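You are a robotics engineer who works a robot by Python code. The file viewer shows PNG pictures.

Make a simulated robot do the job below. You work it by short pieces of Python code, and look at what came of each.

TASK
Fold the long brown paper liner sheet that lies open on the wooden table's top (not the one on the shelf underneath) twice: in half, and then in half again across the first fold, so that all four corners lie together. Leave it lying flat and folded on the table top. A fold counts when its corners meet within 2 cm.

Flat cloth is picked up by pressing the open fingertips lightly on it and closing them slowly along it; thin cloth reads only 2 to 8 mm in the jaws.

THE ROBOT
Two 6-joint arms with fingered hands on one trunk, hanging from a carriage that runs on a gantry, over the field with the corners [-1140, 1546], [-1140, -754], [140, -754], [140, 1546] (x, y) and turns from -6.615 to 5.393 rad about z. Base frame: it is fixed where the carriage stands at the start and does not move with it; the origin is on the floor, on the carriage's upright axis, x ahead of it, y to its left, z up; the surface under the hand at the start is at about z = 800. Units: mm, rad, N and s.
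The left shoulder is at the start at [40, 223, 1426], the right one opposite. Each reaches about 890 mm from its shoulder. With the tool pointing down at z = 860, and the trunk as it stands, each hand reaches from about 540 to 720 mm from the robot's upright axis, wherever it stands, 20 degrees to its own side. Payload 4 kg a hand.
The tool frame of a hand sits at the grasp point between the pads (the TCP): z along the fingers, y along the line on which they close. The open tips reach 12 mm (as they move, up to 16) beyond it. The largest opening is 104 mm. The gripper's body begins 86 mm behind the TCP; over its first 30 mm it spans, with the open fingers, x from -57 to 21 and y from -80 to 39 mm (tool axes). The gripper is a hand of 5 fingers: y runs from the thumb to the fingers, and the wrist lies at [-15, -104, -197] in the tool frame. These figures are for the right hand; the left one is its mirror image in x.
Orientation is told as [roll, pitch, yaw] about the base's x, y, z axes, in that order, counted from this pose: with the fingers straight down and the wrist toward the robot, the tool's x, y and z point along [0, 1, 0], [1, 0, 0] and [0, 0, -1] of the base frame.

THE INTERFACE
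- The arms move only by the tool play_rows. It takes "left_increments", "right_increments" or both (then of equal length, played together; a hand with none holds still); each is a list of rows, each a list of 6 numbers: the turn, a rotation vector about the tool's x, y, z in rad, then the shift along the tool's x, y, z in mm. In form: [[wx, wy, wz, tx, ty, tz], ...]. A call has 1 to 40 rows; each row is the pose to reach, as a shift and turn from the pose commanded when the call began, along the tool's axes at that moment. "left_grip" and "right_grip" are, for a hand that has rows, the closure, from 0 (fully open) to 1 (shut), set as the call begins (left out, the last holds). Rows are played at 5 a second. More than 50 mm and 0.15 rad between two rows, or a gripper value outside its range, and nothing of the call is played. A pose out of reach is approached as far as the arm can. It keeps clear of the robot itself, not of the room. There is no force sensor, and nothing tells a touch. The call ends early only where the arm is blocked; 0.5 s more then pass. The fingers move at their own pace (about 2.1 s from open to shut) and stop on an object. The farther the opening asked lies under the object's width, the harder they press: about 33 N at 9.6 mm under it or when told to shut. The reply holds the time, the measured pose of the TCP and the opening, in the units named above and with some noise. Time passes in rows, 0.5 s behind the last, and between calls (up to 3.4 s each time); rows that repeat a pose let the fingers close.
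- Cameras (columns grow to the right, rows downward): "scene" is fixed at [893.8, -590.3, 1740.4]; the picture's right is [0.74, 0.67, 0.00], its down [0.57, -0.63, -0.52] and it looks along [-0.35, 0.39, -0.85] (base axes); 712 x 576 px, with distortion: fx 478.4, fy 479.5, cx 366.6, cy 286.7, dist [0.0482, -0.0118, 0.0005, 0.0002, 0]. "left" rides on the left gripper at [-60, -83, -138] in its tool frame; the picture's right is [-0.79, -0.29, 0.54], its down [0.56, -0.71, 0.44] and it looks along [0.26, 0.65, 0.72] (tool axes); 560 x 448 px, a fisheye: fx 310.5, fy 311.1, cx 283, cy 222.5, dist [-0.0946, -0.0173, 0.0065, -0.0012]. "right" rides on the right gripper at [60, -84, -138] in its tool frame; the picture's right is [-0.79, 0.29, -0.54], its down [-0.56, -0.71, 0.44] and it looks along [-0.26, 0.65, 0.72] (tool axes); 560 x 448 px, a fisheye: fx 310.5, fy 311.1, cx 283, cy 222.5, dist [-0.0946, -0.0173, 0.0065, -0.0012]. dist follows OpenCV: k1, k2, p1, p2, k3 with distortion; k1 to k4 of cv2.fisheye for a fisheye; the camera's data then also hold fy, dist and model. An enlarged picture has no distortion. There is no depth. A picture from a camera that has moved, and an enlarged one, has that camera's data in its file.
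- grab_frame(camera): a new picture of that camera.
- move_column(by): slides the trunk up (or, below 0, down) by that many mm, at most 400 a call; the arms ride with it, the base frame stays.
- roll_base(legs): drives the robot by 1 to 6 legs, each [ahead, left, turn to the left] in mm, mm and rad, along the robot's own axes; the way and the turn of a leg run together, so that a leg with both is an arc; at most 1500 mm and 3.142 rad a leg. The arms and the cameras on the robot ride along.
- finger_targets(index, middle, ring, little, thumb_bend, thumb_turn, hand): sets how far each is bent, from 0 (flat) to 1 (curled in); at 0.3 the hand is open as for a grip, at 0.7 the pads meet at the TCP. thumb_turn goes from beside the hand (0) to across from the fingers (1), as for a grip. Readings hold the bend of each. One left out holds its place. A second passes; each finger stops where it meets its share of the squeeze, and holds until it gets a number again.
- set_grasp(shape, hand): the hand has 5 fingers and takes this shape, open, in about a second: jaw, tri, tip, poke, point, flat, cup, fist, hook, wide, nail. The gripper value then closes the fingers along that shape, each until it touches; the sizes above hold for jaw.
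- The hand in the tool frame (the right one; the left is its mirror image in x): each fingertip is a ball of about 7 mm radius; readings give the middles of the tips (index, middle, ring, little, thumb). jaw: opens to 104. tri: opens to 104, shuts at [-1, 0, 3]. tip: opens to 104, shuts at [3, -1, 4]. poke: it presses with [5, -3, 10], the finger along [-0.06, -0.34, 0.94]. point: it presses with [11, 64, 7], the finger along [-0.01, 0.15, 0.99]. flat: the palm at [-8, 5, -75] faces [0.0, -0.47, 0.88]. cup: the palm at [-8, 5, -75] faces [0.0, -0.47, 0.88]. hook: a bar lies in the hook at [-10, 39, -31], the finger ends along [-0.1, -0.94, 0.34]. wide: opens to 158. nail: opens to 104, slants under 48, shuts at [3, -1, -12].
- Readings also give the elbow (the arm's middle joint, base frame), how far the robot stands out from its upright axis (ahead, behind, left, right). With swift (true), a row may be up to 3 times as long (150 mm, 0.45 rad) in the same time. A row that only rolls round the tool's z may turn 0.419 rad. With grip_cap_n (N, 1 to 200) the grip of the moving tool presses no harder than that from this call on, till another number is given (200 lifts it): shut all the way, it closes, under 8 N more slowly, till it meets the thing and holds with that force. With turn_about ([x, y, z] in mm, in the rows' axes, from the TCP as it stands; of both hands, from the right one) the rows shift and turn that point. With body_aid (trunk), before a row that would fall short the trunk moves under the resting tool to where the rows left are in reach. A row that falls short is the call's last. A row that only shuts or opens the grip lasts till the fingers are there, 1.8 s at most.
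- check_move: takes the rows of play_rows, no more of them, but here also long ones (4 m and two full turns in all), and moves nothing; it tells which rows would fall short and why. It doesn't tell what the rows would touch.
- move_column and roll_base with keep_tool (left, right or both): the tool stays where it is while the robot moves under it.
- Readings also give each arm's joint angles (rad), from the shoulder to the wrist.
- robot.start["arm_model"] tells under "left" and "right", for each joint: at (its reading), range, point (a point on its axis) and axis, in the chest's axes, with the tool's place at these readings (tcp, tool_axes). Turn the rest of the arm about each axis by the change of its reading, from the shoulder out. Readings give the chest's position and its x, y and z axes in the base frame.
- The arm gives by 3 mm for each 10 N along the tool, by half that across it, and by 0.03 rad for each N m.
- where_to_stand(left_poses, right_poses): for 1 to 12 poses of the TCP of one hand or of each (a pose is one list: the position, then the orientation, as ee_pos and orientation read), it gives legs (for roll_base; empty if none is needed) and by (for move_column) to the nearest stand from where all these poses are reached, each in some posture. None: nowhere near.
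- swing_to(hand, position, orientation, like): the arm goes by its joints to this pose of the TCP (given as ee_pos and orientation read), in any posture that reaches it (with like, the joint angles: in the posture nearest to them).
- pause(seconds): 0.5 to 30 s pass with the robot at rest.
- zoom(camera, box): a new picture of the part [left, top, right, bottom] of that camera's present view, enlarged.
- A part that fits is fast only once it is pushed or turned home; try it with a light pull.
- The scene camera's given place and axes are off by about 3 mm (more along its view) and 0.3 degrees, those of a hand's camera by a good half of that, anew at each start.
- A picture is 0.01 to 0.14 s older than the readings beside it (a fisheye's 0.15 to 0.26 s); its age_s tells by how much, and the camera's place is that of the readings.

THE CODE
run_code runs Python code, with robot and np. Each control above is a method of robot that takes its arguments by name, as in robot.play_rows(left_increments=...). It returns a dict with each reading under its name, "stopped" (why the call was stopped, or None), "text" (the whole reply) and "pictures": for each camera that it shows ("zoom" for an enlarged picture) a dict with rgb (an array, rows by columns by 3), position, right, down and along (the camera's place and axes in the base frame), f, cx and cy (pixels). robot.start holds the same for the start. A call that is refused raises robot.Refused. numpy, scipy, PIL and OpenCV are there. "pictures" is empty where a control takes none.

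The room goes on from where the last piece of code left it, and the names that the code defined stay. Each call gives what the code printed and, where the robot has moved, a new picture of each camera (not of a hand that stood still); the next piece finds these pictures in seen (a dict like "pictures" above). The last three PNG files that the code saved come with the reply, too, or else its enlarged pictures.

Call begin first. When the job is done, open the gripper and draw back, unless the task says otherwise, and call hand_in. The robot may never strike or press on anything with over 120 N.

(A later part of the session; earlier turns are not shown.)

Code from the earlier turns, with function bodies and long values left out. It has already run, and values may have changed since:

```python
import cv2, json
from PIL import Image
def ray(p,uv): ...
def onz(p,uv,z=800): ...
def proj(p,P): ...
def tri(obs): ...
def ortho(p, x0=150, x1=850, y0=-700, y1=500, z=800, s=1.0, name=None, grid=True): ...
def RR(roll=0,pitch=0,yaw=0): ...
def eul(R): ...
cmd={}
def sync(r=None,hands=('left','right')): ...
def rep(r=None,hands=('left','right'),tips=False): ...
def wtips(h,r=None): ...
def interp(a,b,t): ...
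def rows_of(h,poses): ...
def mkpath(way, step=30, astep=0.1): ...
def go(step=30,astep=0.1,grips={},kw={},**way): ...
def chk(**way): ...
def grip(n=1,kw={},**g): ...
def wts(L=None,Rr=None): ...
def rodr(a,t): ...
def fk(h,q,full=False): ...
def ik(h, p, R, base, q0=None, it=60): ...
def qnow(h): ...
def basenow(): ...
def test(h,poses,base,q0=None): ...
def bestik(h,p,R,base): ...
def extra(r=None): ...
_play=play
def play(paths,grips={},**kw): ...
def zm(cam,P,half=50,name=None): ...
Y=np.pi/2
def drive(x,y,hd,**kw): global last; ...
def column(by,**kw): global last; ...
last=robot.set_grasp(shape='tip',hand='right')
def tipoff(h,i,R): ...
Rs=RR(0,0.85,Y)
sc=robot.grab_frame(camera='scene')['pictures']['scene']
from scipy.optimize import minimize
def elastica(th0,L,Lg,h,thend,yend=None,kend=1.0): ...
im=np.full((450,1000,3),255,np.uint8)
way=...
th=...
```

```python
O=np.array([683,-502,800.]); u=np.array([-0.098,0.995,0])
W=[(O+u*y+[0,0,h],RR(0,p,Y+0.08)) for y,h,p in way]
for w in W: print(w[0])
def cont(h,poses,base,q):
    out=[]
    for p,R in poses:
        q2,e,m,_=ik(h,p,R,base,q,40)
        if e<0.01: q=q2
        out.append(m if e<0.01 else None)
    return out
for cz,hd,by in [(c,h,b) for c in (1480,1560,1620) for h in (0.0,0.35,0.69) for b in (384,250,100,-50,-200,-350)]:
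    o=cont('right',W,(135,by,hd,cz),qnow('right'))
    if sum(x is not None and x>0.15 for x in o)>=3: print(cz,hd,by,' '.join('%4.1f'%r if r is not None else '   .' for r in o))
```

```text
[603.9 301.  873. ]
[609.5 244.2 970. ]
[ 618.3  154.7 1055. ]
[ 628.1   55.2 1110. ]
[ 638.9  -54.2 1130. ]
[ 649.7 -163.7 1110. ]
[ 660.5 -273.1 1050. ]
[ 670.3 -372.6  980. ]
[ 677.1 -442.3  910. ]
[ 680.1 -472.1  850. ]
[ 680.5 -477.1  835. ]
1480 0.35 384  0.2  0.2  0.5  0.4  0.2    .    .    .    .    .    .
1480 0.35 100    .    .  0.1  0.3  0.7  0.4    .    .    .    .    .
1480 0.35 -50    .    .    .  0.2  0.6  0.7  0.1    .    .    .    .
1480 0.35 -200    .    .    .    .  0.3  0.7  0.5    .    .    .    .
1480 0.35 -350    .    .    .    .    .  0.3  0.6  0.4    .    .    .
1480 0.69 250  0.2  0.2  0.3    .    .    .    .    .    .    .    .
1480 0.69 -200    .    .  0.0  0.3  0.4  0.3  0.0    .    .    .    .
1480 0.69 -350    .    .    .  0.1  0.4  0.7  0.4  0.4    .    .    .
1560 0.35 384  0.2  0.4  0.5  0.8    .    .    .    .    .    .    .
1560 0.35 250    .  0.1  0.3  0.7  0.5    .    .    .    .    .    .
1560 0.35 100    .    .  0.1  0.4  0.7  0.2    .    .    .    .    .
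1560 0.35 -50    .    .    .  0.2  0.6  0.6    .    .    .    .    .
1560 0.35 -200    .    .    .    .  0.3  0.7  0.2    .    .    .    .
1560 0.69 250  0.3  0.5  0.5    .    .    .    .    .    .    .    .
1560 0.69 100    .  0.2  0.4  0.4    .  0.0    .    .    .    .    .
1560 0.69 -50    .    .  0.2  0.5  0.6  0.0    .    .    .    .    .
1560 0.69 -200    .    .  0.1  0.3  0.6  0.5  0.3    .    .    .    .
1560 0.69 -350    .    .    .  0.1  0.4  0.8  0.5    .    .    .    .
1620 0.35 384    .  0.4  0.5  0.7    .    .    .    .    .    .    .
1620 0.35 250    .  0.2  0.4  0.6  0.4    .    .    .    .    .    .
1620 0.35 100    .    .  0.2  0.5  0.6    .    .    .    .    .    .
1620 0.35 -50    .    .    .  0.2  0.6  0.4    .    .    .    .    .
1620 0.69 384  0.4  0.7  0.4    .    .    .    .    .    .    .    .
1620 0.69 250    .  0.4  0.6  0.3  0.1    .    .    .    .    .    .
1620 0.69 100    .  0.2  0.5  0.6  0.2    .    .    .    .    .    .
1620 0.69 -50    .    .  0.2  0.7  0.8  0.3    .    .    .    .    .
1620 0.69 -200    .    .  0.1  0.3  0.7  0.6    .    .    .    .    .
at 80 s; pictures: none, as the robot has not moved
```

```python
go(right=W[1],step=15,astep=0.06)
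column(80,keep_tool='right'); rep(hands=['right'])
go(right=W[2],step=15,astep=0.06); rep(hands=['right'],tips=True)
```

```text
chest [137.0, 384.7, 1557.7] None
right [609.2 245.8 968.5] d [0. 0. 0.] ori [-0.001, 0.551, 1.655] w 0.1 bend [0.71, 1.0, 1.0, 1.0, 0.7, 1.0]
EXTRA ["right hand out of reach, approached as far as the arm can: row 8 (row 8: the arm can't take that pose from this posture; short by 8.0 mm and 0.017 rad)"]
right [ 616.   169.  1041.6] d [ -2.3  14.3 -13.4] ori [-0.002, 0.253, 1.647] w 0.1 bend [0.71, 1.0, 1.0, 1.0, 0.7, 1.0]
   tips [[610.7, 168.7, 1038.5], [624.9, 183.1, 1099.5], [642.3, 183.8, 1106.3], [657.9, 182.4, 1111.5], [619.7, 165.2, 1040.4]]
at 86 s; pictures: scene, right, left
```

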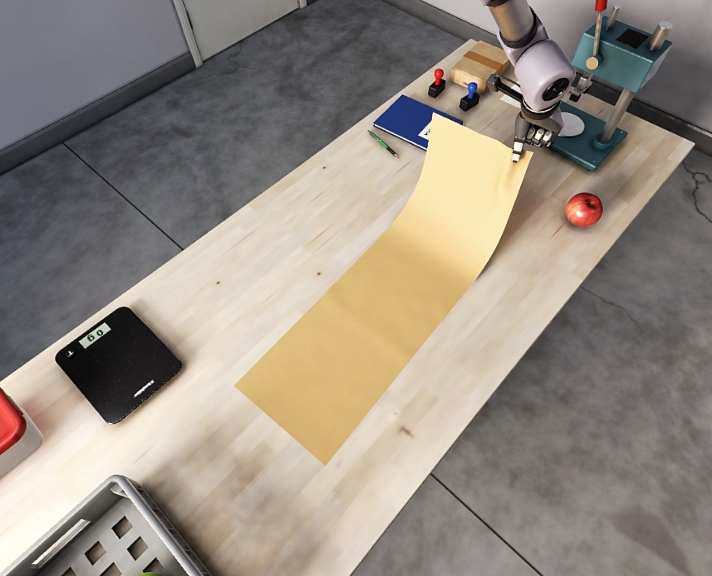

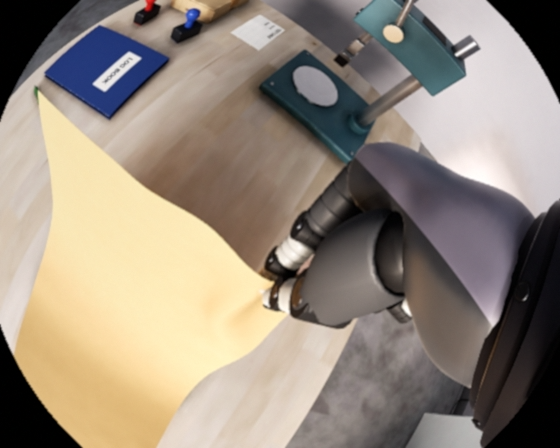

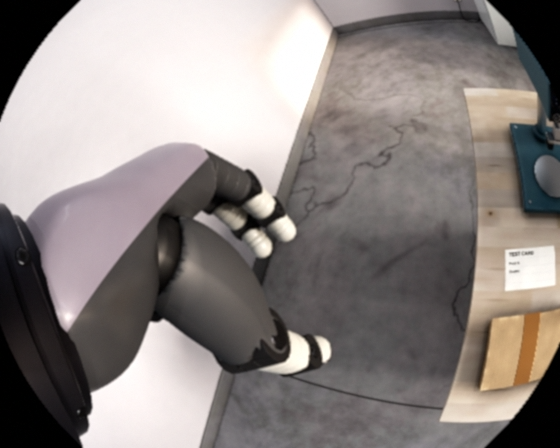

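```python
sync()
def play(paths,grips={},**kw):
    r=_play(paths,grips,**kw); extra(r)
    if 'out of reach' in r['text'] or 'short' in r['text']:
        sync(r,tuple(paths)); raise RuntimeError('fell short')
    return r
drive(133,100,0.689,keep_tool='right'); rep(hands=['right'])
chk(right=[W[2],W[3]])
go(right=[W[2],W[3]],step=15,astep=0.06); rep(hands=['right'],tips=True)
```

```text
base [127.8, 100.8, 0.68] [126.6, 99.7, 1559.1] None
right [ 613.7  165.6 1043. ] d [0. 0. 0.] ori [0.0, 0.252, 1.647] w 0.1 bend [0.71, 1.0, 1.0, 1.0, 0.7, 1.0]
every row is in reach
right fingertips at the last pose, as now bent (base frame): [[622.0, 56.0, 1105.0], [638.0, 45.0, 1166.0], [656.0, 44.0, 1173.0], [672.0, 42.0, 1176.0], [631.0, 52.0, 1105.0]]
right [ 628.4   57.3 1110. ] d [0.3 2.1 0. ] ori [0.001, -0.151, 1.651] w 0.1 bend [0.71, 1.0, 1.0, 1.0, 0.7, 1.0]
   tips [[622.8, 57.4, 1106.5], [639.4, 47.7, 1168.5], [657.0, 45.8, 1174.4], [672.7, 42.7, 1178.1], [632.0, 54.4, 1107.3]]
at 95 s; pictures: scene, right, left
```

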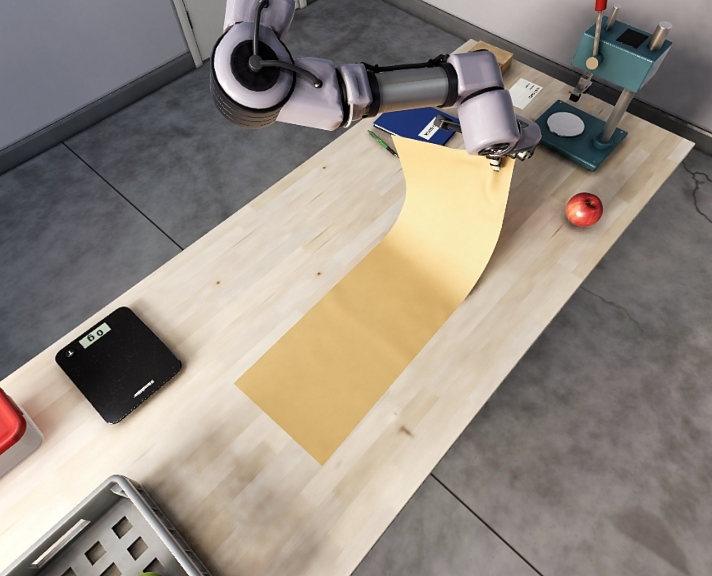

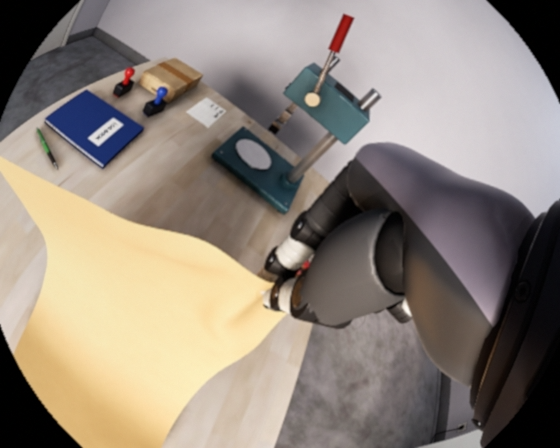

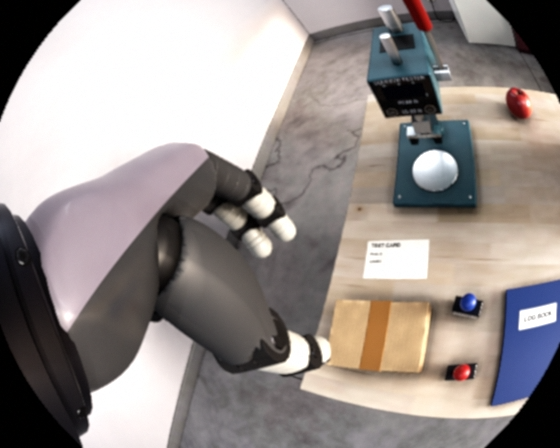

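```python
drive(133,-100,0.68,keep_tool='right')
print(onz(seen['scene'],[[234,383],[322,464]]))
O=np.array([670,-505,800.]); u=np.array([-0.08,0.997,0])
W=[(O+u*y+[0,0,h],RR(0,p,Y+0.08)) for y,h,p in way]
chk(right=[W[4]])
go(right=[W[4]],step=15,astep=0.06)
drive(133,-220,0.35,keep_tool='right'); column(-75,keep_tool='right')
chk(right=[W[5],W[6]])
go(right=[W[5],W[6]],step=15,astep=0.06); rep(hands=['right'],tips=True)
```

```text
base [130.1, -101.4, 0.687] [132.9, -103.0, 1559.6] None
[[ 459.4 -515.3  800. ]
 [ 704.3 -505.8  800. ]]
every row is in reach
right fingertips at the last pose, as now bent (base frame): [[629.0, -56.0, 1126.0], [646.0, -86.0, 1180.0], [664.0, -90.0, 1185.0], [680.0, -93.0, 1187.0], [637.0, -59.0, 1124.0]]
base [137.0, -221.8, 0.349] [136.8, -221.6, 1558.5] None
chest [137.6, -222.8, 1485.2] None
every row is in reach
right fingertips at the last pose, as now bent (base frame): [[647.0, -273.0, 1048.0], [666.0, -325.0, 1080.0], [684.0, -331.0, 1082.0], [700.0, -334.0, 1081.0], [655.0, -275.0, 1044.0]]
right [ 651.  -275.8 1049.6] d [-0.6 -0.1 -0.4] ori [0.003, -1.002, 1.646] w 0.1 bend [0.71, 1.0, 1.0, 1.0, 0.7, 1.0]
   tips [[645.8, -274.0, 1046.8], [665.1, -325.7, 1080.3], [682.9, -331.0, 1081.7], [698.7, -335.4, 1080.9], [656.0, -274.4, 1044.8]]
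at 114 s; pictures: scene, right, left
```

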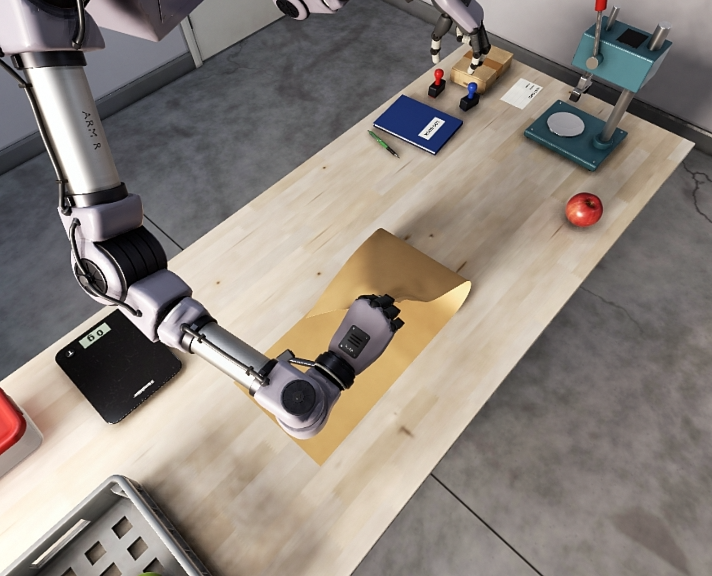

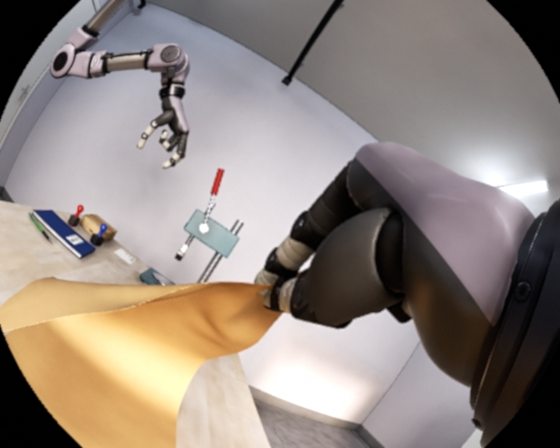

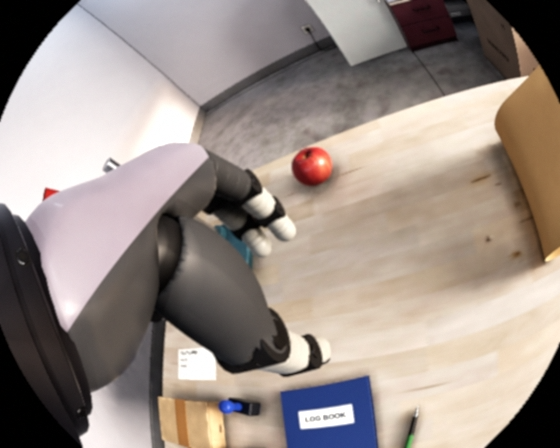

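```python
for cz,hd,by in [(c,h,b) for c in (1400,1330,1260) for h in (-0.2,0.1,0.35) for b in (-250,-350,-450)]:
    o=cont('right',W[6:],(135,by,hd,cz),qnow('right'))
    l=[bestik('left',p,RR(0,0,yw),(135,by,hd,cz)) for p,yw in (([600,-330,815],0),([580,-100,815],0))]
    print(cz,hd,by,' '.join('%4.1f'%r if r is not None else '   .' for r in o),' L',[round(x[2],1) if x else None for x in l])
```

```text
1400 -0.2 -250  0.2    .    .    .    .  L [None, 0.2]
1400 -0.2 -350  0.1    .    .    .    .  L [None, 0.5]
1400 -0.2 -450    .    .    .    .    .  L [0.2, 0.8]
1400 0.1 -250  0.4  0.2    .    .    .  L [None, 0.0]
1400 0.1 -350  0.4  0.4    .    .    .  L [None, 0.3]
1400 0.1 -450  0.2  0.4    .    .    .  L [None, 0.5]
1400 0.35 -250  0.7  0.4    .    .    .  L [None, None]
1400 0.35 -350  0.7  0.6  0.4  0.3    .  L [None, 0.0]
1400 0.35 -450  0.4  0.6  0.5  0.5  0.5  L [None, 0.3]
1330 -0.2 -250  0.2  0.1    .    .    .  L [None, 0.2]
1330 -0.2 -350  0.0  0.2    .    .    .  L [None, 0.5]
1330 -0.2 -450    .  0.1    .    .    .  L [0.1, 0.6]
1330 0.1 -250  0.5  0.3  0.1    .    .  L [None, None]
1330 0.1 -350  0.4  0.4  0.3  0.3  0.3  L [None, 0.2]
1330 0.1 -450  0.1  0.4  0.4  0.4  0.4  L [None, 0.5]
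1330 0.35 -250  0.6  0.5  0.3  0.3  0.3  L [None, None]
1330 0.35 -350  0.7  0.7  0.5  0.5  0.5  L [None, None]
1330 0.35 -450  0.4  0.7  0.6  0.6  0.6  L [None, 0.2]
1260 -0.2 -250  0.2  0.2    .    .    .  L [None, 0.1]
1260 -0.2 -350    .  0.2  0.2  0.2    .  L [None, 0.3]
1260 -0.2 -450    .  0.0  0.2  0.2  0.2  L [0.0, 0.4]
1260 0.1 -250  0.5  0.4  0.2  0.2  0.2  L [None, None]
1260 0.1 -350  0.3  0.5  0.4  0.3  0.3  L [None, 0.2]
1260 0.1 -450  0.1  0.4  0.4  0.4  0.4  L [None, 0.6]
1260 0.35 -250  0.6  0.3  0.4  0.4  0.4  L [None, None]
1260 0.35 -350  0.6  0.7  0.6  0.6  0.6  L [None, None]
1260 0.35 -450  0.4  0.7  0.7  0.6  0.6  L [None, 0.2]
at 114 s; pictures: none, as the robot has not moved
```

```python
q,e,m,pts=ik('right',*W[-1],(135,-430,0.1,1335),qnow('right')); print(e,m,pts)
drive(133,-380,0.15,keep_tool='right'); column(-110,keep_tool='right')
chk(right=[W[7]])
go(right=[W[7]],step=15,astep=0.06)
drive(133,-430,0.1,keep_tool='right'); column(-45,keep_tool='right')
go(right=[W[8]],step=15,astep=0.06); rep(hands=['right'],tips=True)
```

```text
0.0006781908892100233 0.41135986867843455 [[ 190.  -577.5 1335. ]
 [ 197.1 -647.9 1335. ]
 [ 413.2 -670.  1066.5]
 [ 504.6 -672.4 1018.2]
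 [ 699.4 -685.2  918.7]
 [ 695.1 -631.7  906.4]]
base [135.7, -384.5, 0.162] [135.3, -383.4, 1485.5] None
chest [134.6, -383.6, 1376.3] None
every row is in reach
right fingertips at the last pose, as now bent (base frame): [[655.0, -374.0, 976.0], [674.0, -425.0, 1009.0], [692.0, -431.0, 1011.0], [708.0, -435.0, 1011.0], [664.0, -375.0, 974.0]]
base [135.1, -429.8, 0.091] [132.1, -428.2, 1374.5] None
chest [132.7, -430.0, 1331.5] None
right [ 666.2 -445.1  909.8] d [ 1.   0.1 -0.2] ori [-0.001, -0.906, 1.648] w 0.1 bend [0.71, 1.0, 1.0, 1.0, 0.7, 1.0]
   tips [[660.9, -443.4, 907.5], [679.9, -491.9, 945.3], [697.7, -497.0, 947.3], [713.5, -501.5, 947.1], [671.2, -444.2, 905.0]]
at 131 s; pictures: scene, right, left
```

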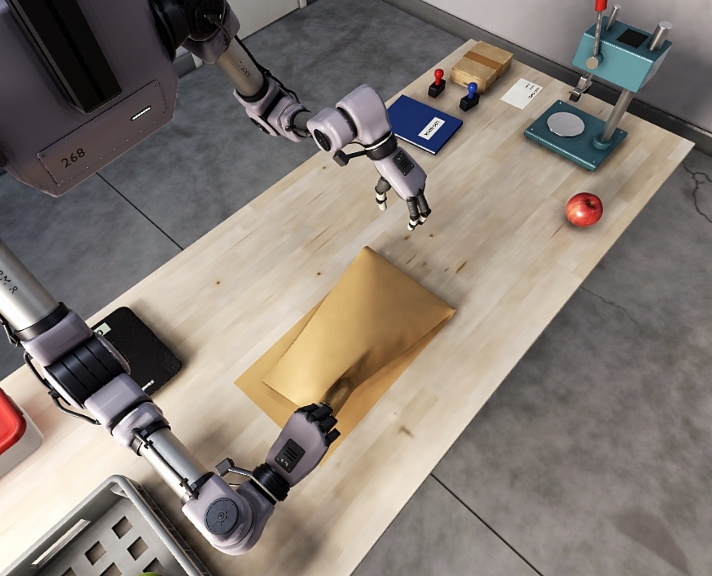

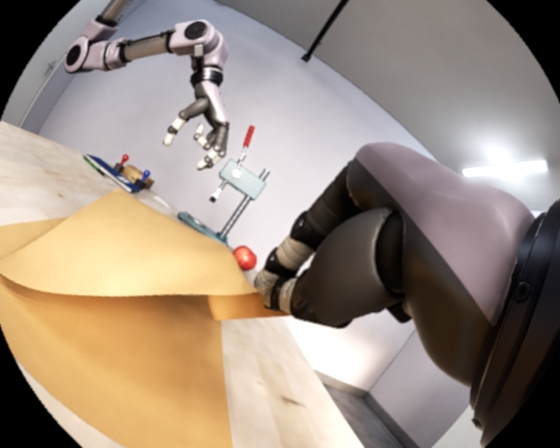

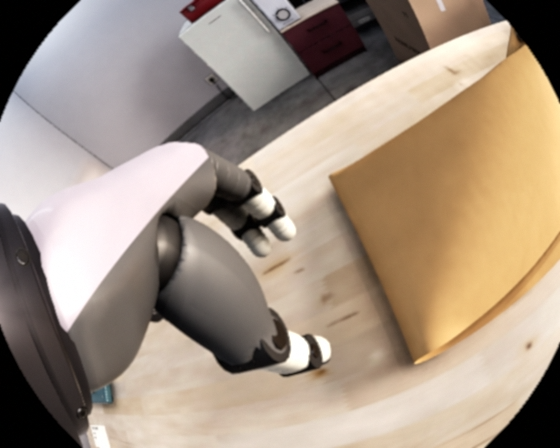

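```python
sc=seen['scene']; L=seen['left']
a=robot.zoom(camera='scene',box=[215,230,475,480])['pictures']['zoom']; Image.fromarray(a['rgb']).save('a.png')
b=robot.zoom(camera='left',box=[310,20,560,380])['pictures']['zoom']; Image.fromarray(b['rgb']).save('b.png')
c=robot.zoom(camera='right',box=[0,150,330,400])['pictures']['zoom']; Image.fromarray(c['rgb']).save('c.png')
print('fold far',tri([(sc,[455,312]),(L,[330,176])]),'fold near',tri([(sc,[367,246]),(L,[416,364])]))
print(onz(sc,[[234,382]]))
```

```text
fold far (array([699.4, -85. , 816.6]), [2.489727031957331, 2.4897270319573255]) fold near (array([442.1, -92.2, 829.4]), [0.27173231766153333, 0.2717323176614612])
[[ 457.7 -513.9  800. ]]
at 131 s; pictures: a.png, b.png, c.png
```

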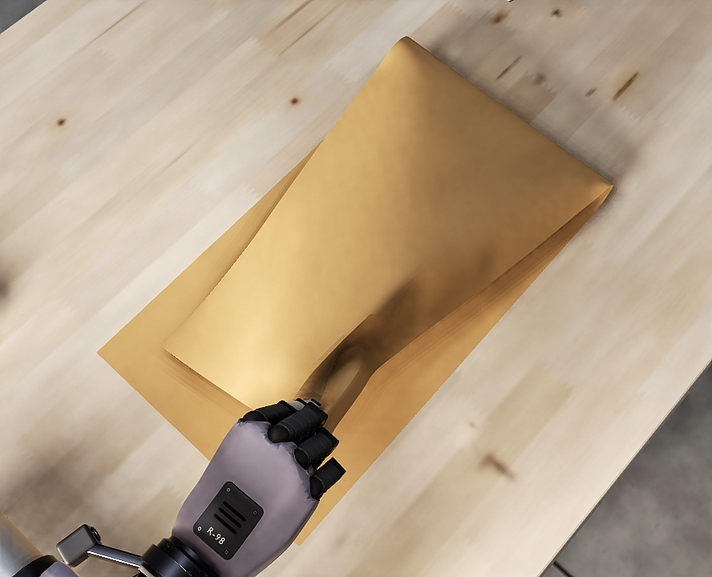

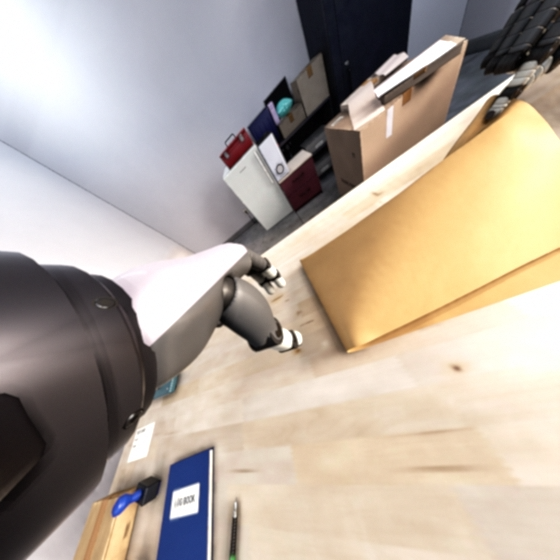

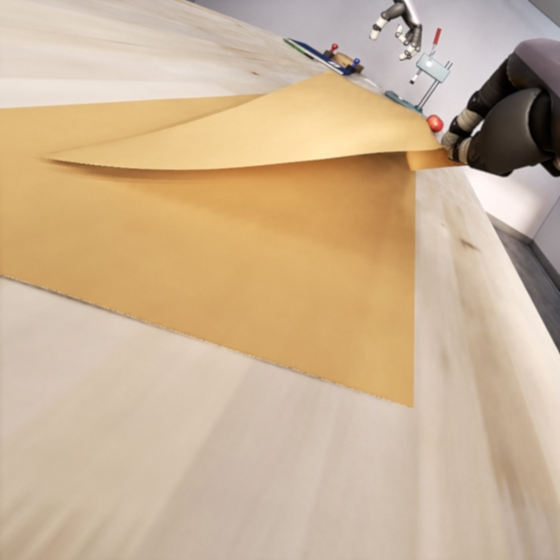

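```python
print('far corner',tri([(a,[300,545]),(c,[413,406])]),'flap near corner',tri([(a,[164,348]),(c,[45,158])]))
Re=RR(0,-0.7,Y+0.04)
go(right=[([668,-470,865],RR(0,-0.8,Y+0.06)),([669,-482,838],Re)],step=8,astep=0.04); rep(hands=['right'],tips=True)
a=robot.zoom(camera='scene',box=[215,230,475,480])['pictures']['zoom']; Image.fromarray(a['rgb']).save('a.png')
c=robot.zoom(camera='right',box=[0,150,330,400])['pictures']['zoom']; Image.fromarray(c['rgb']).save('c.png')
```

```text
far corner (array([ 704.4, -509. ,  797.5]), [0.36018467656622205, 0.3601846765662598]) flap near corner (array([ 496.5, -473.8,  801.6]), [2.1667218149157055, 2.16672181491576])
right [ 668.8 -482.2  837. ] d [-0.2 -0.2 -1. ] ori [0.002, -0.706, 1.613] w 0.1 bend [0.71, 1.0, 1.0, 1.0, 0.7, 1.0]
   tips [[663.5, -480.8, 834.3], [680.7, -521.4, 881.2], [698.3, -526.6, 884.5], [714.0, -531.5, 885.3], [673.9, -482.4, 832.1]]
at 135 s; pictures: scene, right, a.png, c.png
```

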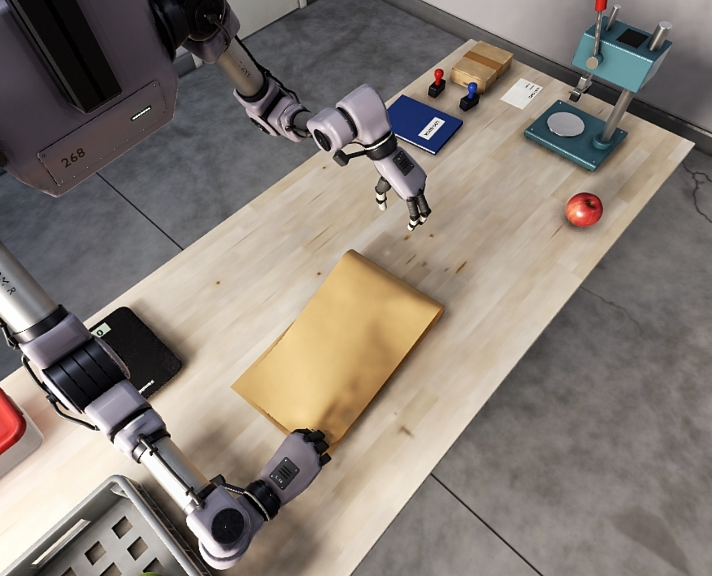

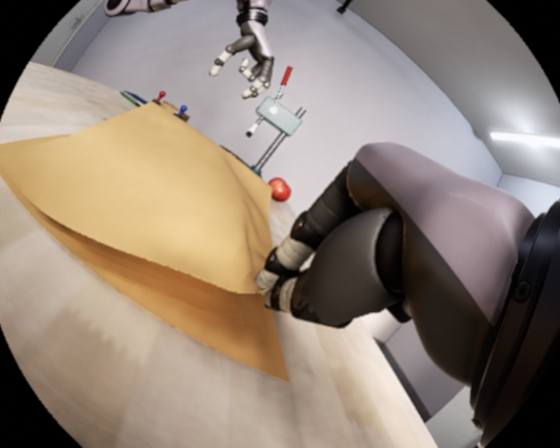

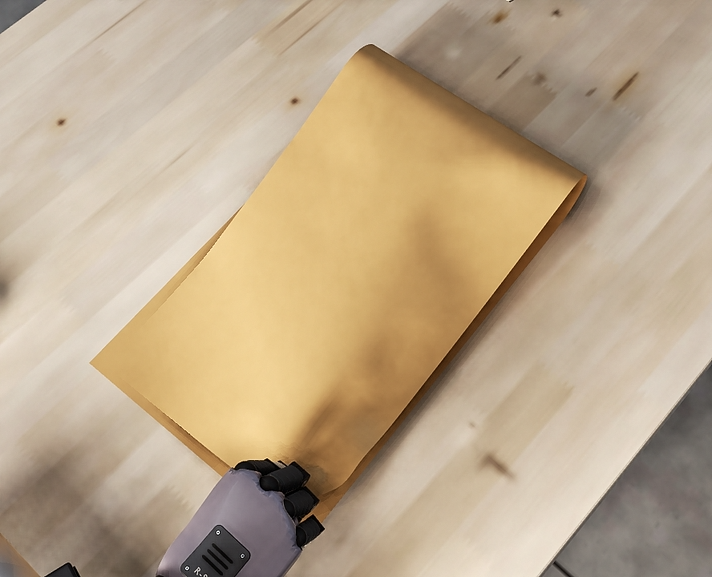

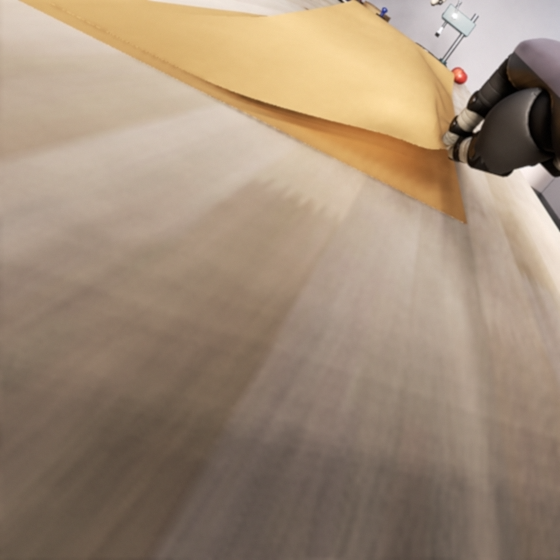

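```python
a=zm('scene',[480,-490,800],40,'a.png')
b=zm('left',[560,-400,800],70,'b.png')
sc=robot.grab_frame(camera='scene')['pictures']['scene']
ortho(sc,x0=380,x1=780,y0=-600,y1=0,s=1.6,name='o.png');
print(onz(seen['right'],[[289,381]],799))
```

```text
[[ 703.4 -507.7  799. ]]
at 135 s; pictures: a.png, b.png, o.png
```

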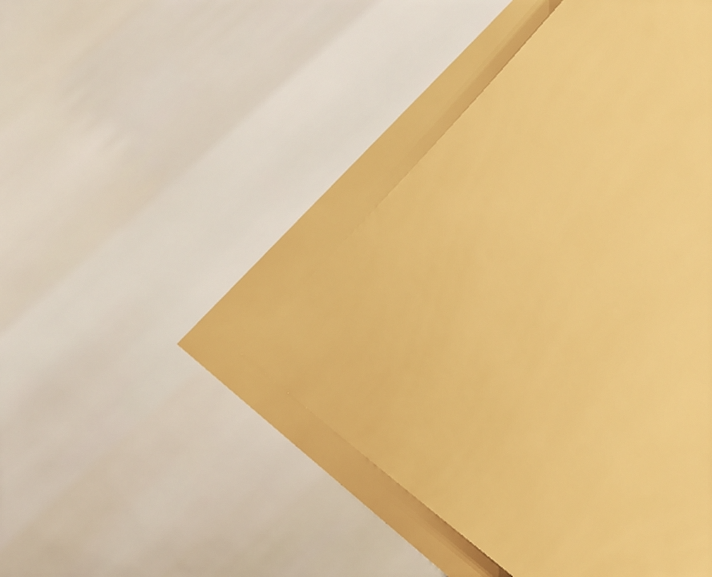

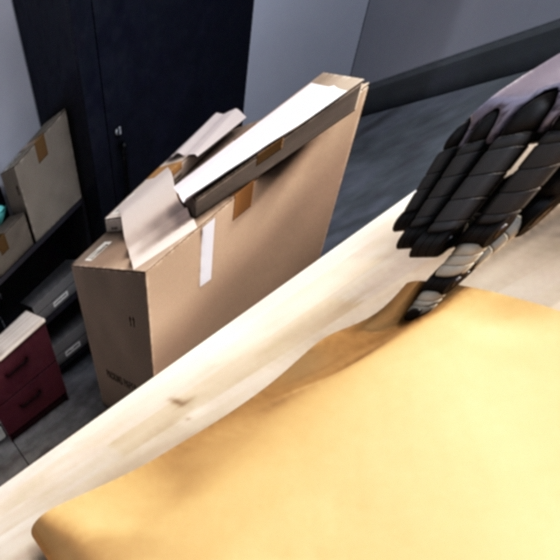

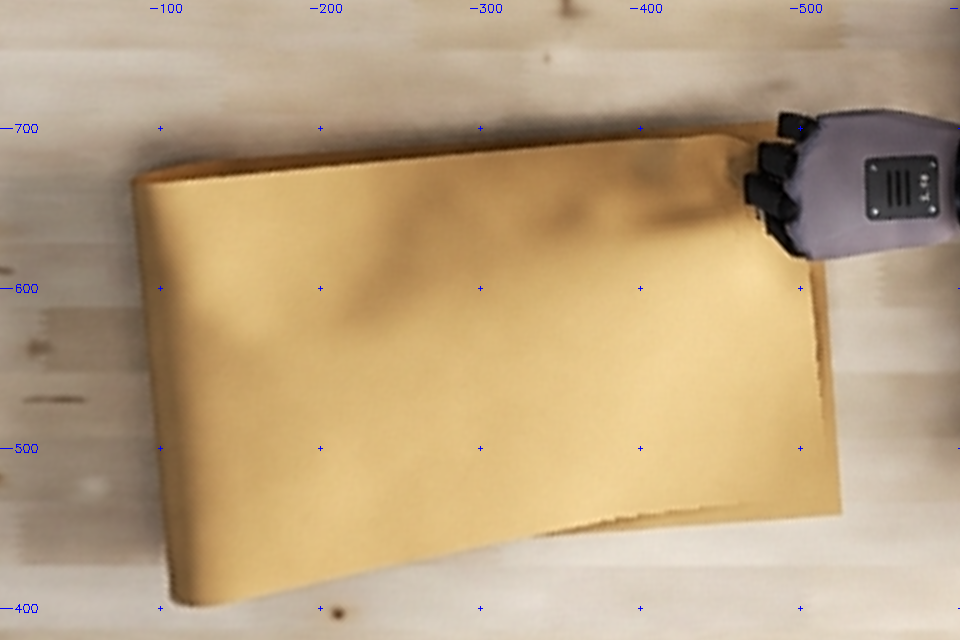

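```python
print(onz(a,[[178,344],[243,353]],800))
go(right=[([661,-490,838],Re),([662,-491,824],RR(0,-0.6,Y+0.06))],step=4,astep=0.03); rep(hands=['right'],tips=True)
a=zm('scene',[480,-490,800],40,'a.png')
sc=robot.grab_frame(camera='scene')['pictures']['scene']
ortho(sc,x0=380,x1=780,y0=-600,y1=0,s=1.6,name='o.png');
```

```text
[[ 459.7 -525.9  800. ]
 [ 472.3 -517.3  800. ]]
right [ 663.2 -492.2  825.2] d [ 1.2 -1.2  1.2] ori [-0.001, -0.6, 1.626] w 0.1 bend [0.71, 1.0, 1.0, 1.0, 0.7, 1.0]
   tips [[657.9, -491.1, 822.4], [675.1, -526.4, 873.4], [692.8, -531.0, 877.3], [708.5, -535.6, 878.8], [668.3, -492.9, 820.4]]
at 137 s; pictures: scene, right, a.png, o.png
```

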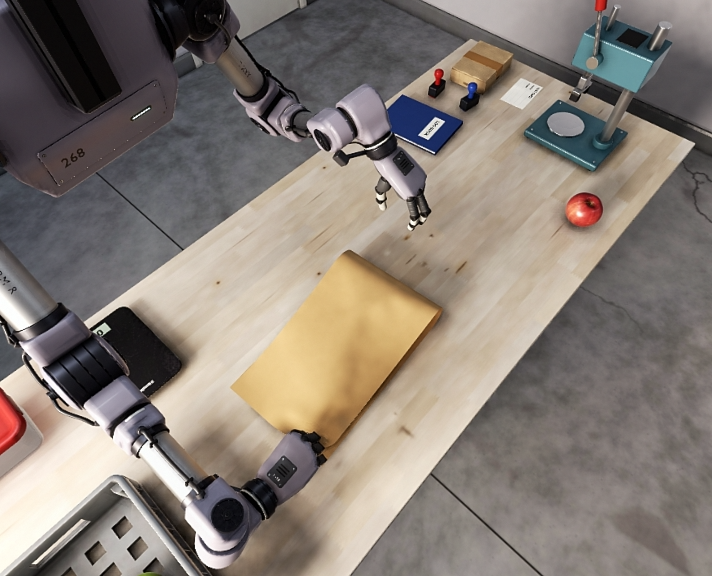

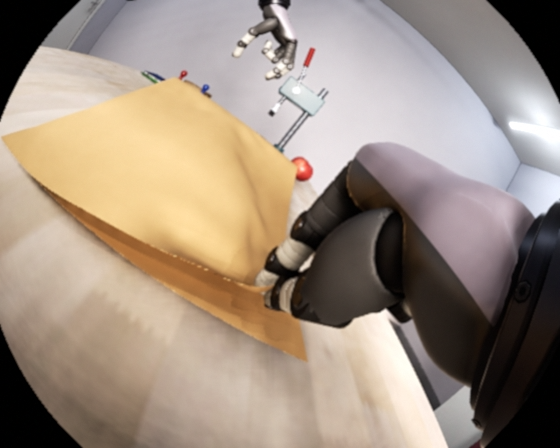

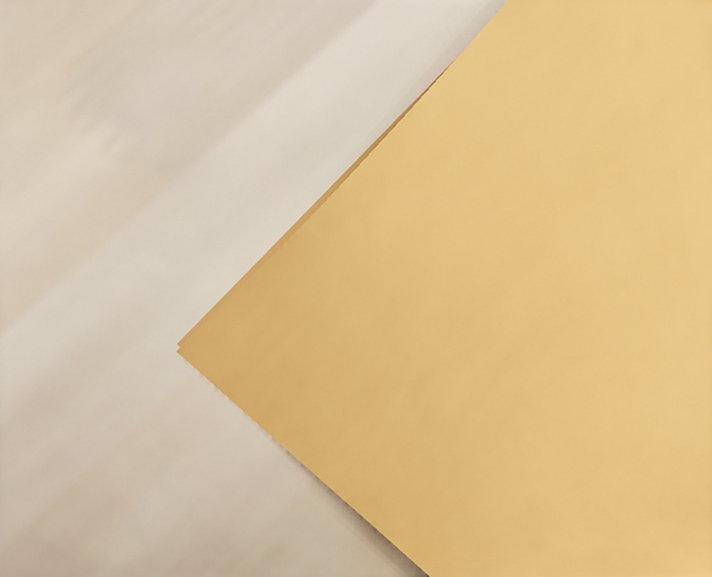

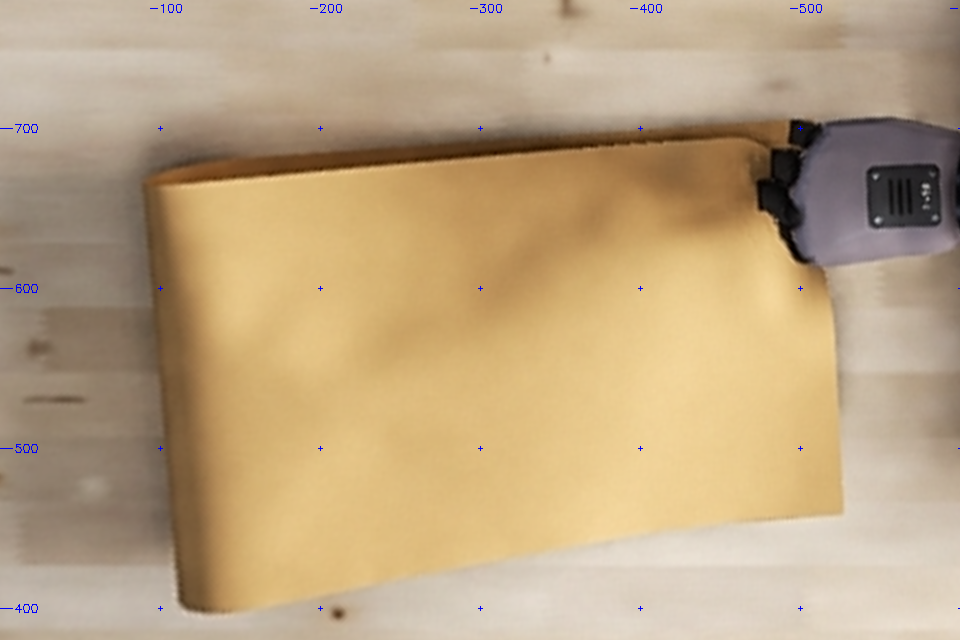

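```python
last=robot.set_grasp(shape='jaw',hand='left'); 
Rl=RR(0,-0.02,0.07)
chk(left=[([565,-280,900],Rl),([565,-280,815],Rl)])
```

```text
left hand would fall short: row 1, 2 (row 1: the arm would meet the robot's body; short by 137.0 mm and 0.017 rad; the last pose is in reach with the trunk moved by 250.0 mm; with body_aid the robot looks for a place from which the rows are in reach)
left fingertips at the last pose, as now bent (base frame): [[623.0, -287.0, 812.0], [623.0, -266.0, 811.0], [612.0, -247.0, 813.0], [607.0, -224.0, 830.0], [506.0, -285.0, 811.0]]
at 139 s; pictures: scene, left
```

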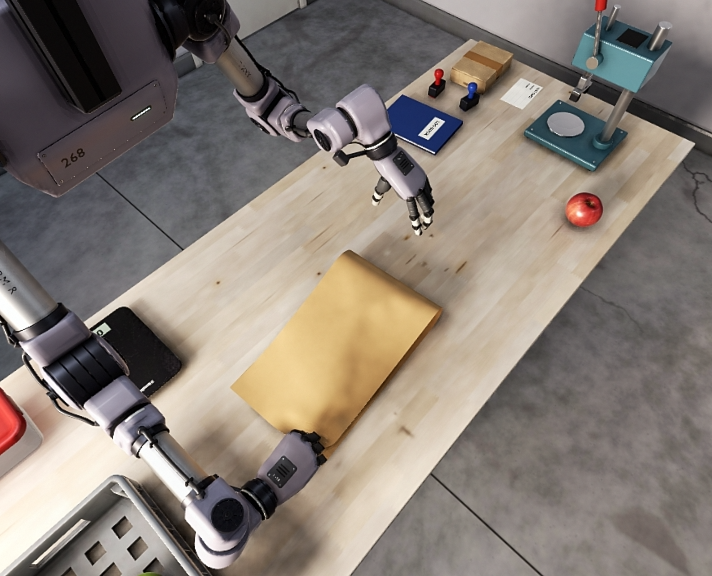

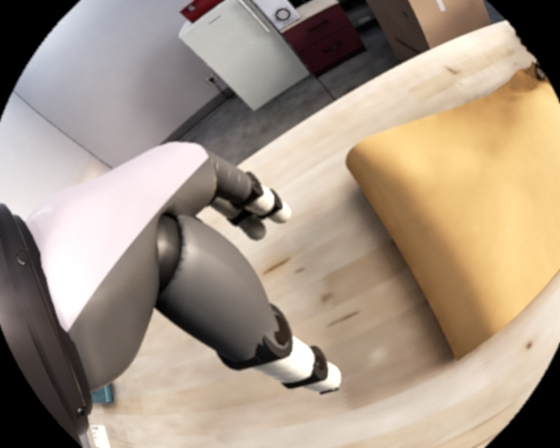

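```python
def ok(**way):
    way={h:(w if isinstance(w,list) else [w]) for h,w in way.items()}
    r=robot.check_move(**{h+'_increments':rows_of(h,[(p,cmd[h][1] if R is None else R) for p,R in w]) for h,w in way.items()})
    return r['text'].split('\n')[0][:200]
for p,yw in (([575,-280],-0.8),([575,-280],-1.2),([575,-280],-1.5),([575,-240],-0.8),([575,-220],0.07),([575,-180],0.07),([560,-130],0.07)):
    R=RR(0,-0.02,yw); print(p,yw,ok(left=[(p+[900],R),(p+[812],R)]))
```

```text
[575, -280] -0.8 left hand would fall short: row 1, 2 (row 1: the arm would meet the robot's body; short by 52.0 mm and 0.209 rad; another posture of the arm reaches the last pose; with body_aid the robot looks for a 
[575, -280] -1.2 left hand would fall short: row 1 (row 1: the arm would meet the robot's body; short by 8.0 mm and 0.035 rad; another posture of the arm reaches the last pose; with body_aid the robot looks for a plac
[575, -280] -1.5 every row is in reach
[575, -240] -0.8 every row is in reach
[575, -220] 0.07 left hand would fall short: row 1, 2 (row 1: the arm would meet the robot's body; short by 74.0 mm and 0.0 rad; the last pose is in reach with the trunk moved by 200.0 mm; with body_aid the robot look
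[575, -180] 0.07 left hand would fall short: row 1, 2 (row 1: the arm would meet the robot's body; short by 24.0 mm and 0.0 rad; the last pose is in reach with the trunk moved by 50.0 mm; with body_aid the robot looks
[560, -130] 0.07 every row is in reach
at 139 s; pictures: scene
```

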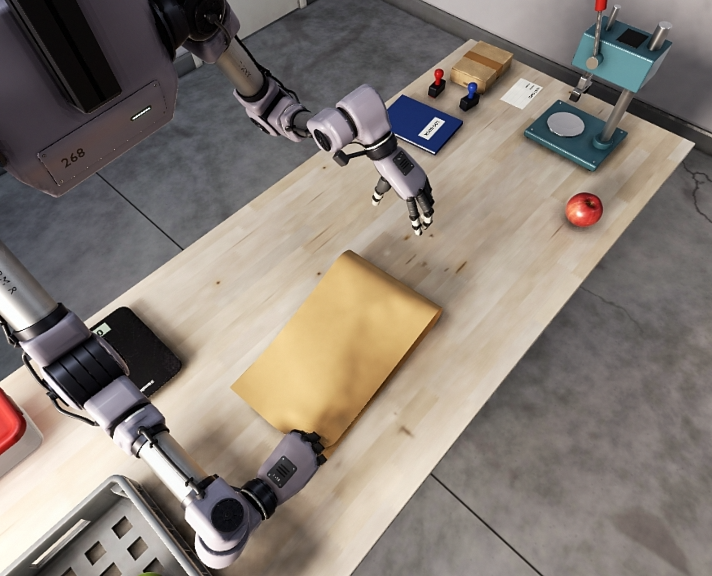

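```python
def touch(h,xy,R,z0,zmin,dz=1.5,pen=1.5,verbose=False):
    # lower TCP from z0 till the arm gives by pen (relative to its free offset)
    go(**{h:([xy[0],xy[1],z0],R)},step=10)
    z=z0
    while z>zmin:
        z-=dz; go(**{h:([xy[0],xy[1],z],R)})
        d=last[h+'_ee_pos'][2]-z
        if verbose: print(round(z,1),round(d,1),last[h+'_bend'])
        if d>pen: break
    rep(hands=[h],tips=True); return z
Rl=RR(0,0.15,-1.5)
print(ok(left=[([565,-280,900],Rl),([565,-280,820],Rl)]))
go(left=([565,-280,900],Rl))
touch('left',[565,-280],Rl,826,815,verbose=True)
a=zm('scene',[480,-490,800],40,'a.png')
```

```text
left hand would fall short: row 1, 2 (row 1: the arm would meet the robot's body; short by 44.0 mm and 0.297 rad; another posture of the arm reaches the last pose; with body_aid the robot looks for a 
EXTRA ["left hand out of reach, approached as far as the arm can: row 14 (row 14: the arm would meet the robot's body; short by 15.0 mm and 0.105 rad)"]
Traceback (most recent call last):
  File "code35", line 14, in <module>
    go(left=([565,-280,900],Rl))
    ~~^^^^^^^^^^^^^^^^^^^^^^^^^^
  File "code3", line 56, in go
    return play(mkpath(way,step,astep),grips,**kw)
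  File "code25", line 6, in play
    sync(r,tuple(paths)); raise RuntimeError('fell short')
                          ^^^^^^^^^^^^^^^^^^^^^^^^^^^^^^^^
RuntimeError: fell short
at 142 s; pictures: scene, left
```

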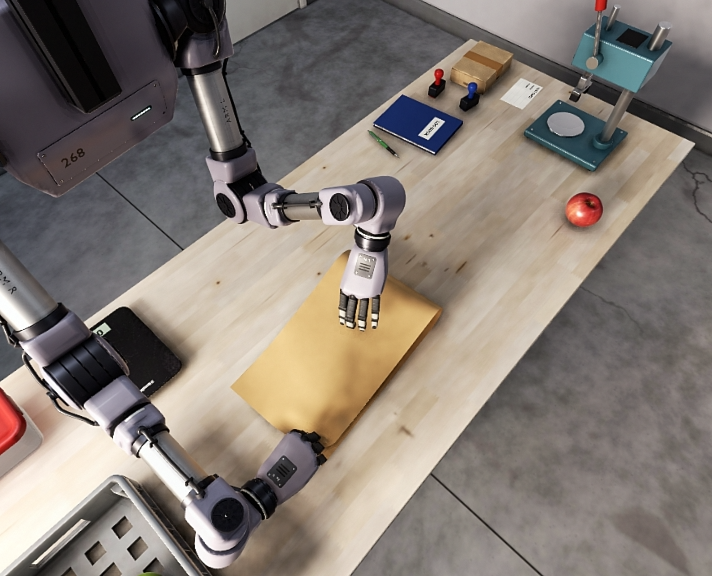

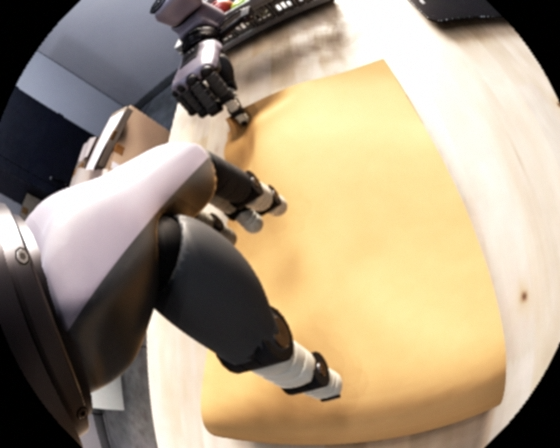

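```python
_go=go
def go(step=30,astep=0.1,grips={},kw={},check=True,**way):
    if check:
        t=ok(**way)
        if 'every row' not in t: print(t); raise RuntimeError('not in reach')
    return _go(step=step,astep=astep,grips=grips,kw=kw,**way)
rep()
Rl=RR(0,0.06,-1.5)
go(left=([565,-255,890],Rl))
touch('left',[565,-255],Rl,821,810,verbose=True)
a=zm('scene',[480,-490,800],40,'a.png')
```

```text
left [ 550.9 -239.4  913.4] d [0. 0. 0.] ori [0.019, 0.127, -1.192] w 98.8 bend [0.3, 0.3, 0.3, 0.31, 0.34, 0.98]
right [ 662.8 -491.   824.9] d [0.8 0.  0.9] ori [-0.001, -0.6, 1.626] w 0.1 bend [0.71, 1.0, 1.0, 1.0, 0.7, 1.0]
819.5 -0.5 [0.3, 0.3, 0.3, 0.31, 0.34, 0.98]
818.0 -1.3 [0.3, 0.3, 0.3, 0.31, 0.34, 0.98]
816.5 -0.2 [0.3, 0.3, 0.3, 0.31, 0.34, 0.98]
815.0 0.5 [0.3, 0.3, 0.3, 0.31, 0.34, 0.98]
813.5 2.7 [0.3, 0.3, 0.3, 0.31, 0.34, 0.98]
left [ 567.7 -256.5  816.2] d [ 2.7 -1.5  2.7] ori [0.005, 0.047, -1.502] w 98.4 bend [0.3, 0.3, 0.3, 0.31, 0.34, 0.98]
   tips [[561.5, -315.4, 809.8], [581.9, -314.8, 809.0], [603.0, -312.9, 813.1], [625.2, -305.7, 830.8], [563.9, -197.0, 817.4]]
at 148 s; pictures: scene, left, a.png
```

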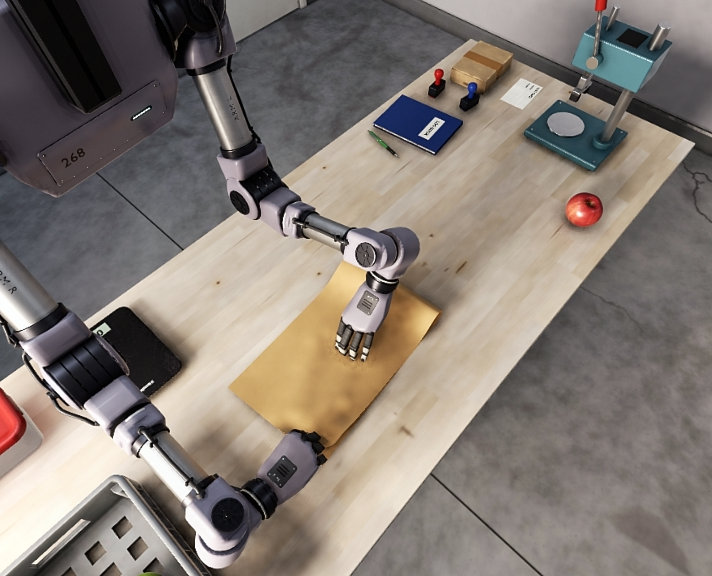

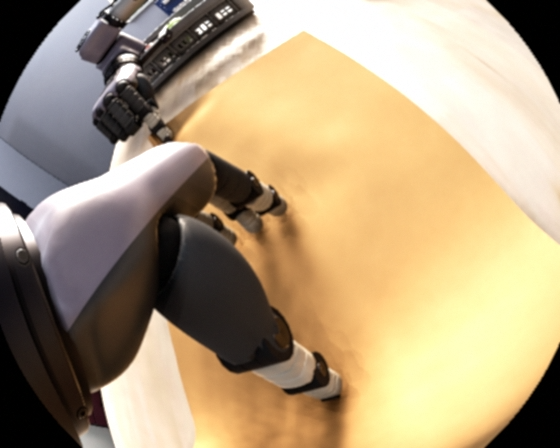

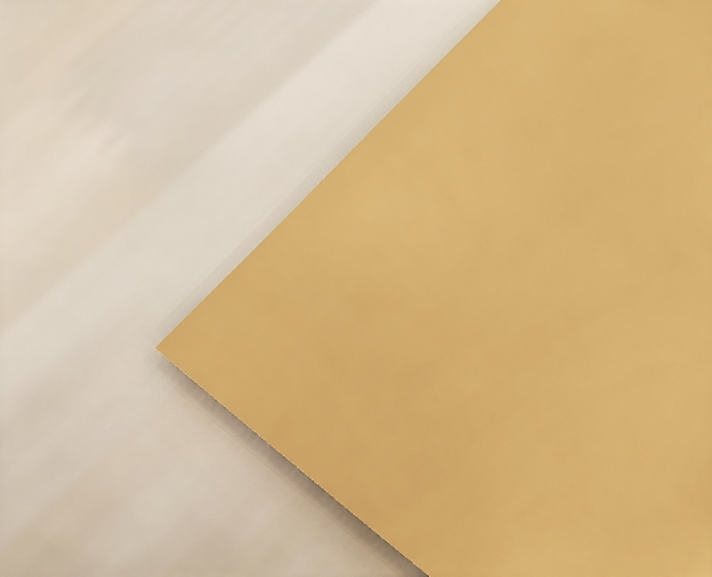

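```python
Rr=cmd['right'][1]
grip(n=4,right=0.75,kw=dict(grip_cap_n=200)); rep(hands=['right'],tips=True)
go(right=[([664,-530,832],Rr),([660,-545,880],Rr),([640,-540,960],Rr)],step=8); rep(tips=True)
a=zm('scene',[590,-490,800],75,'a.png')
```

```text
right [ 663.2 -491.   825. ] d [1.2 0.  1. ] ori [-0.001, -0.6, 1.626] w 28.7 bend [0.6, 0.93, 0.95, 0.96, 0.59, 1.0]
   tips [[655.3, -472.6, 832.4], [674.7, -520.1, 861.2], [691.4, -527.5, 867.0], [707.0, -531.7, 870.7], [663.8, -507.5, 810.8]]
left [ 567.7 -256.1  816. ] d [ 2.7 -1.1  2.5] ori [0.005, 0.047, -1.502] w 98.7 bend [0.3, 0.3, 0.3, 0.31, 0.34, 0.98]
   tips [[561.5, -315.0, 809.6], [581.9, -314.4, 808.8], [603.0, -312.5, 812.9], [625.2, -305.3, 830.6], [563.9, -196.6, 817.2]]
right [ 640.4 -539.8  959.7] d [ 0.4  0.2 -0.3] ori [-0.002, -0.6, 1.635] w 28.5 bend [0.6, 0.93, 0.95, 0.96, 0.59, 1.0]
   tips [[632.3, -521.5, 967.1], [652.1, -568.8, 995.9], [668.9, -576.0, 1001.8], [684.6, -580.1, 1005.5], [641.2, -556.3, 945.5]]
at 155 s; pictures: scene, right, a.png
```

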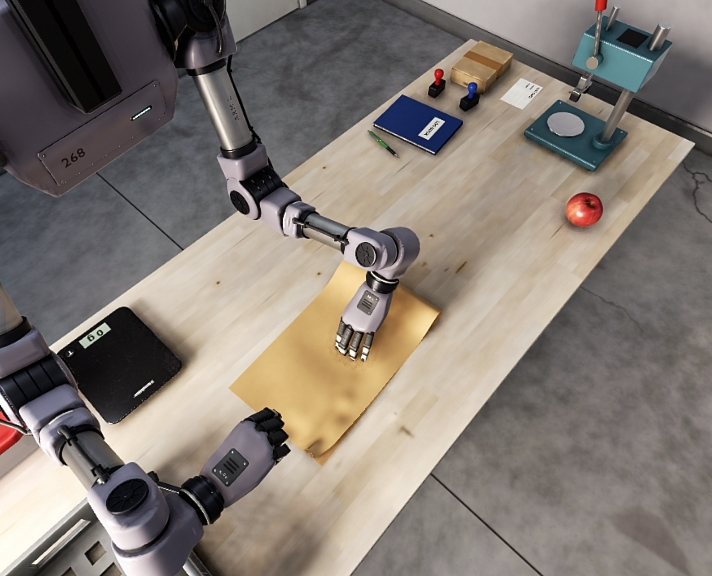

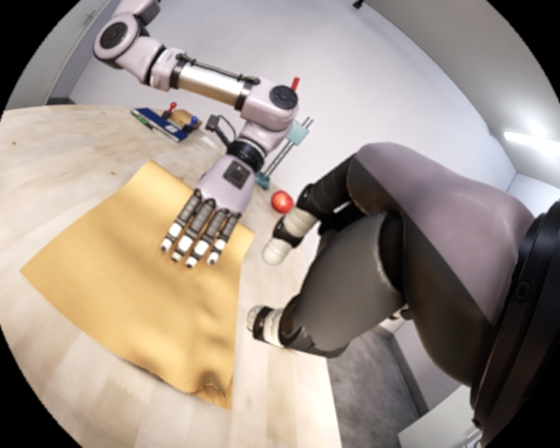

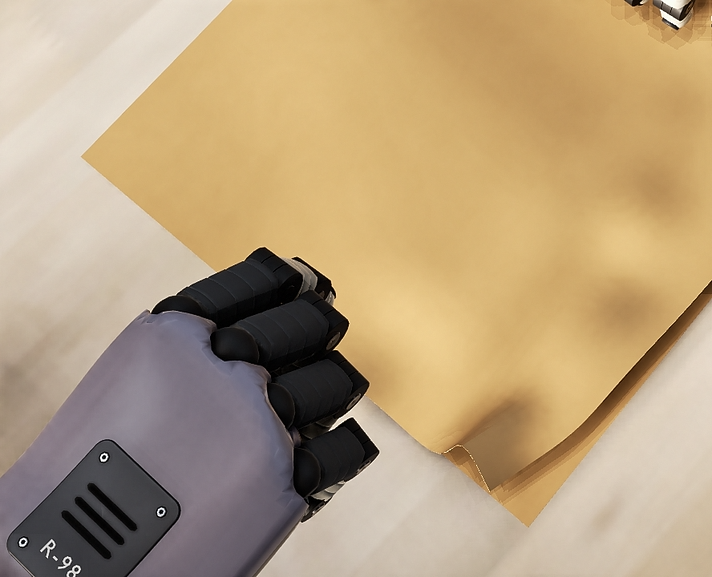

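```python
last=robot.set_grasp(shape='jaw',hand='right')
Rr=RR(0,0.1,Y+0.07)
go(right=([690,-590,900],Rr))
a=zm('scene',[680,-490,805],25,'a.png')
c=zm('right',[680,-495,805],55,'c.png')
```

```text
at 158 s; pictures: scene, right, a.png, c.png
```

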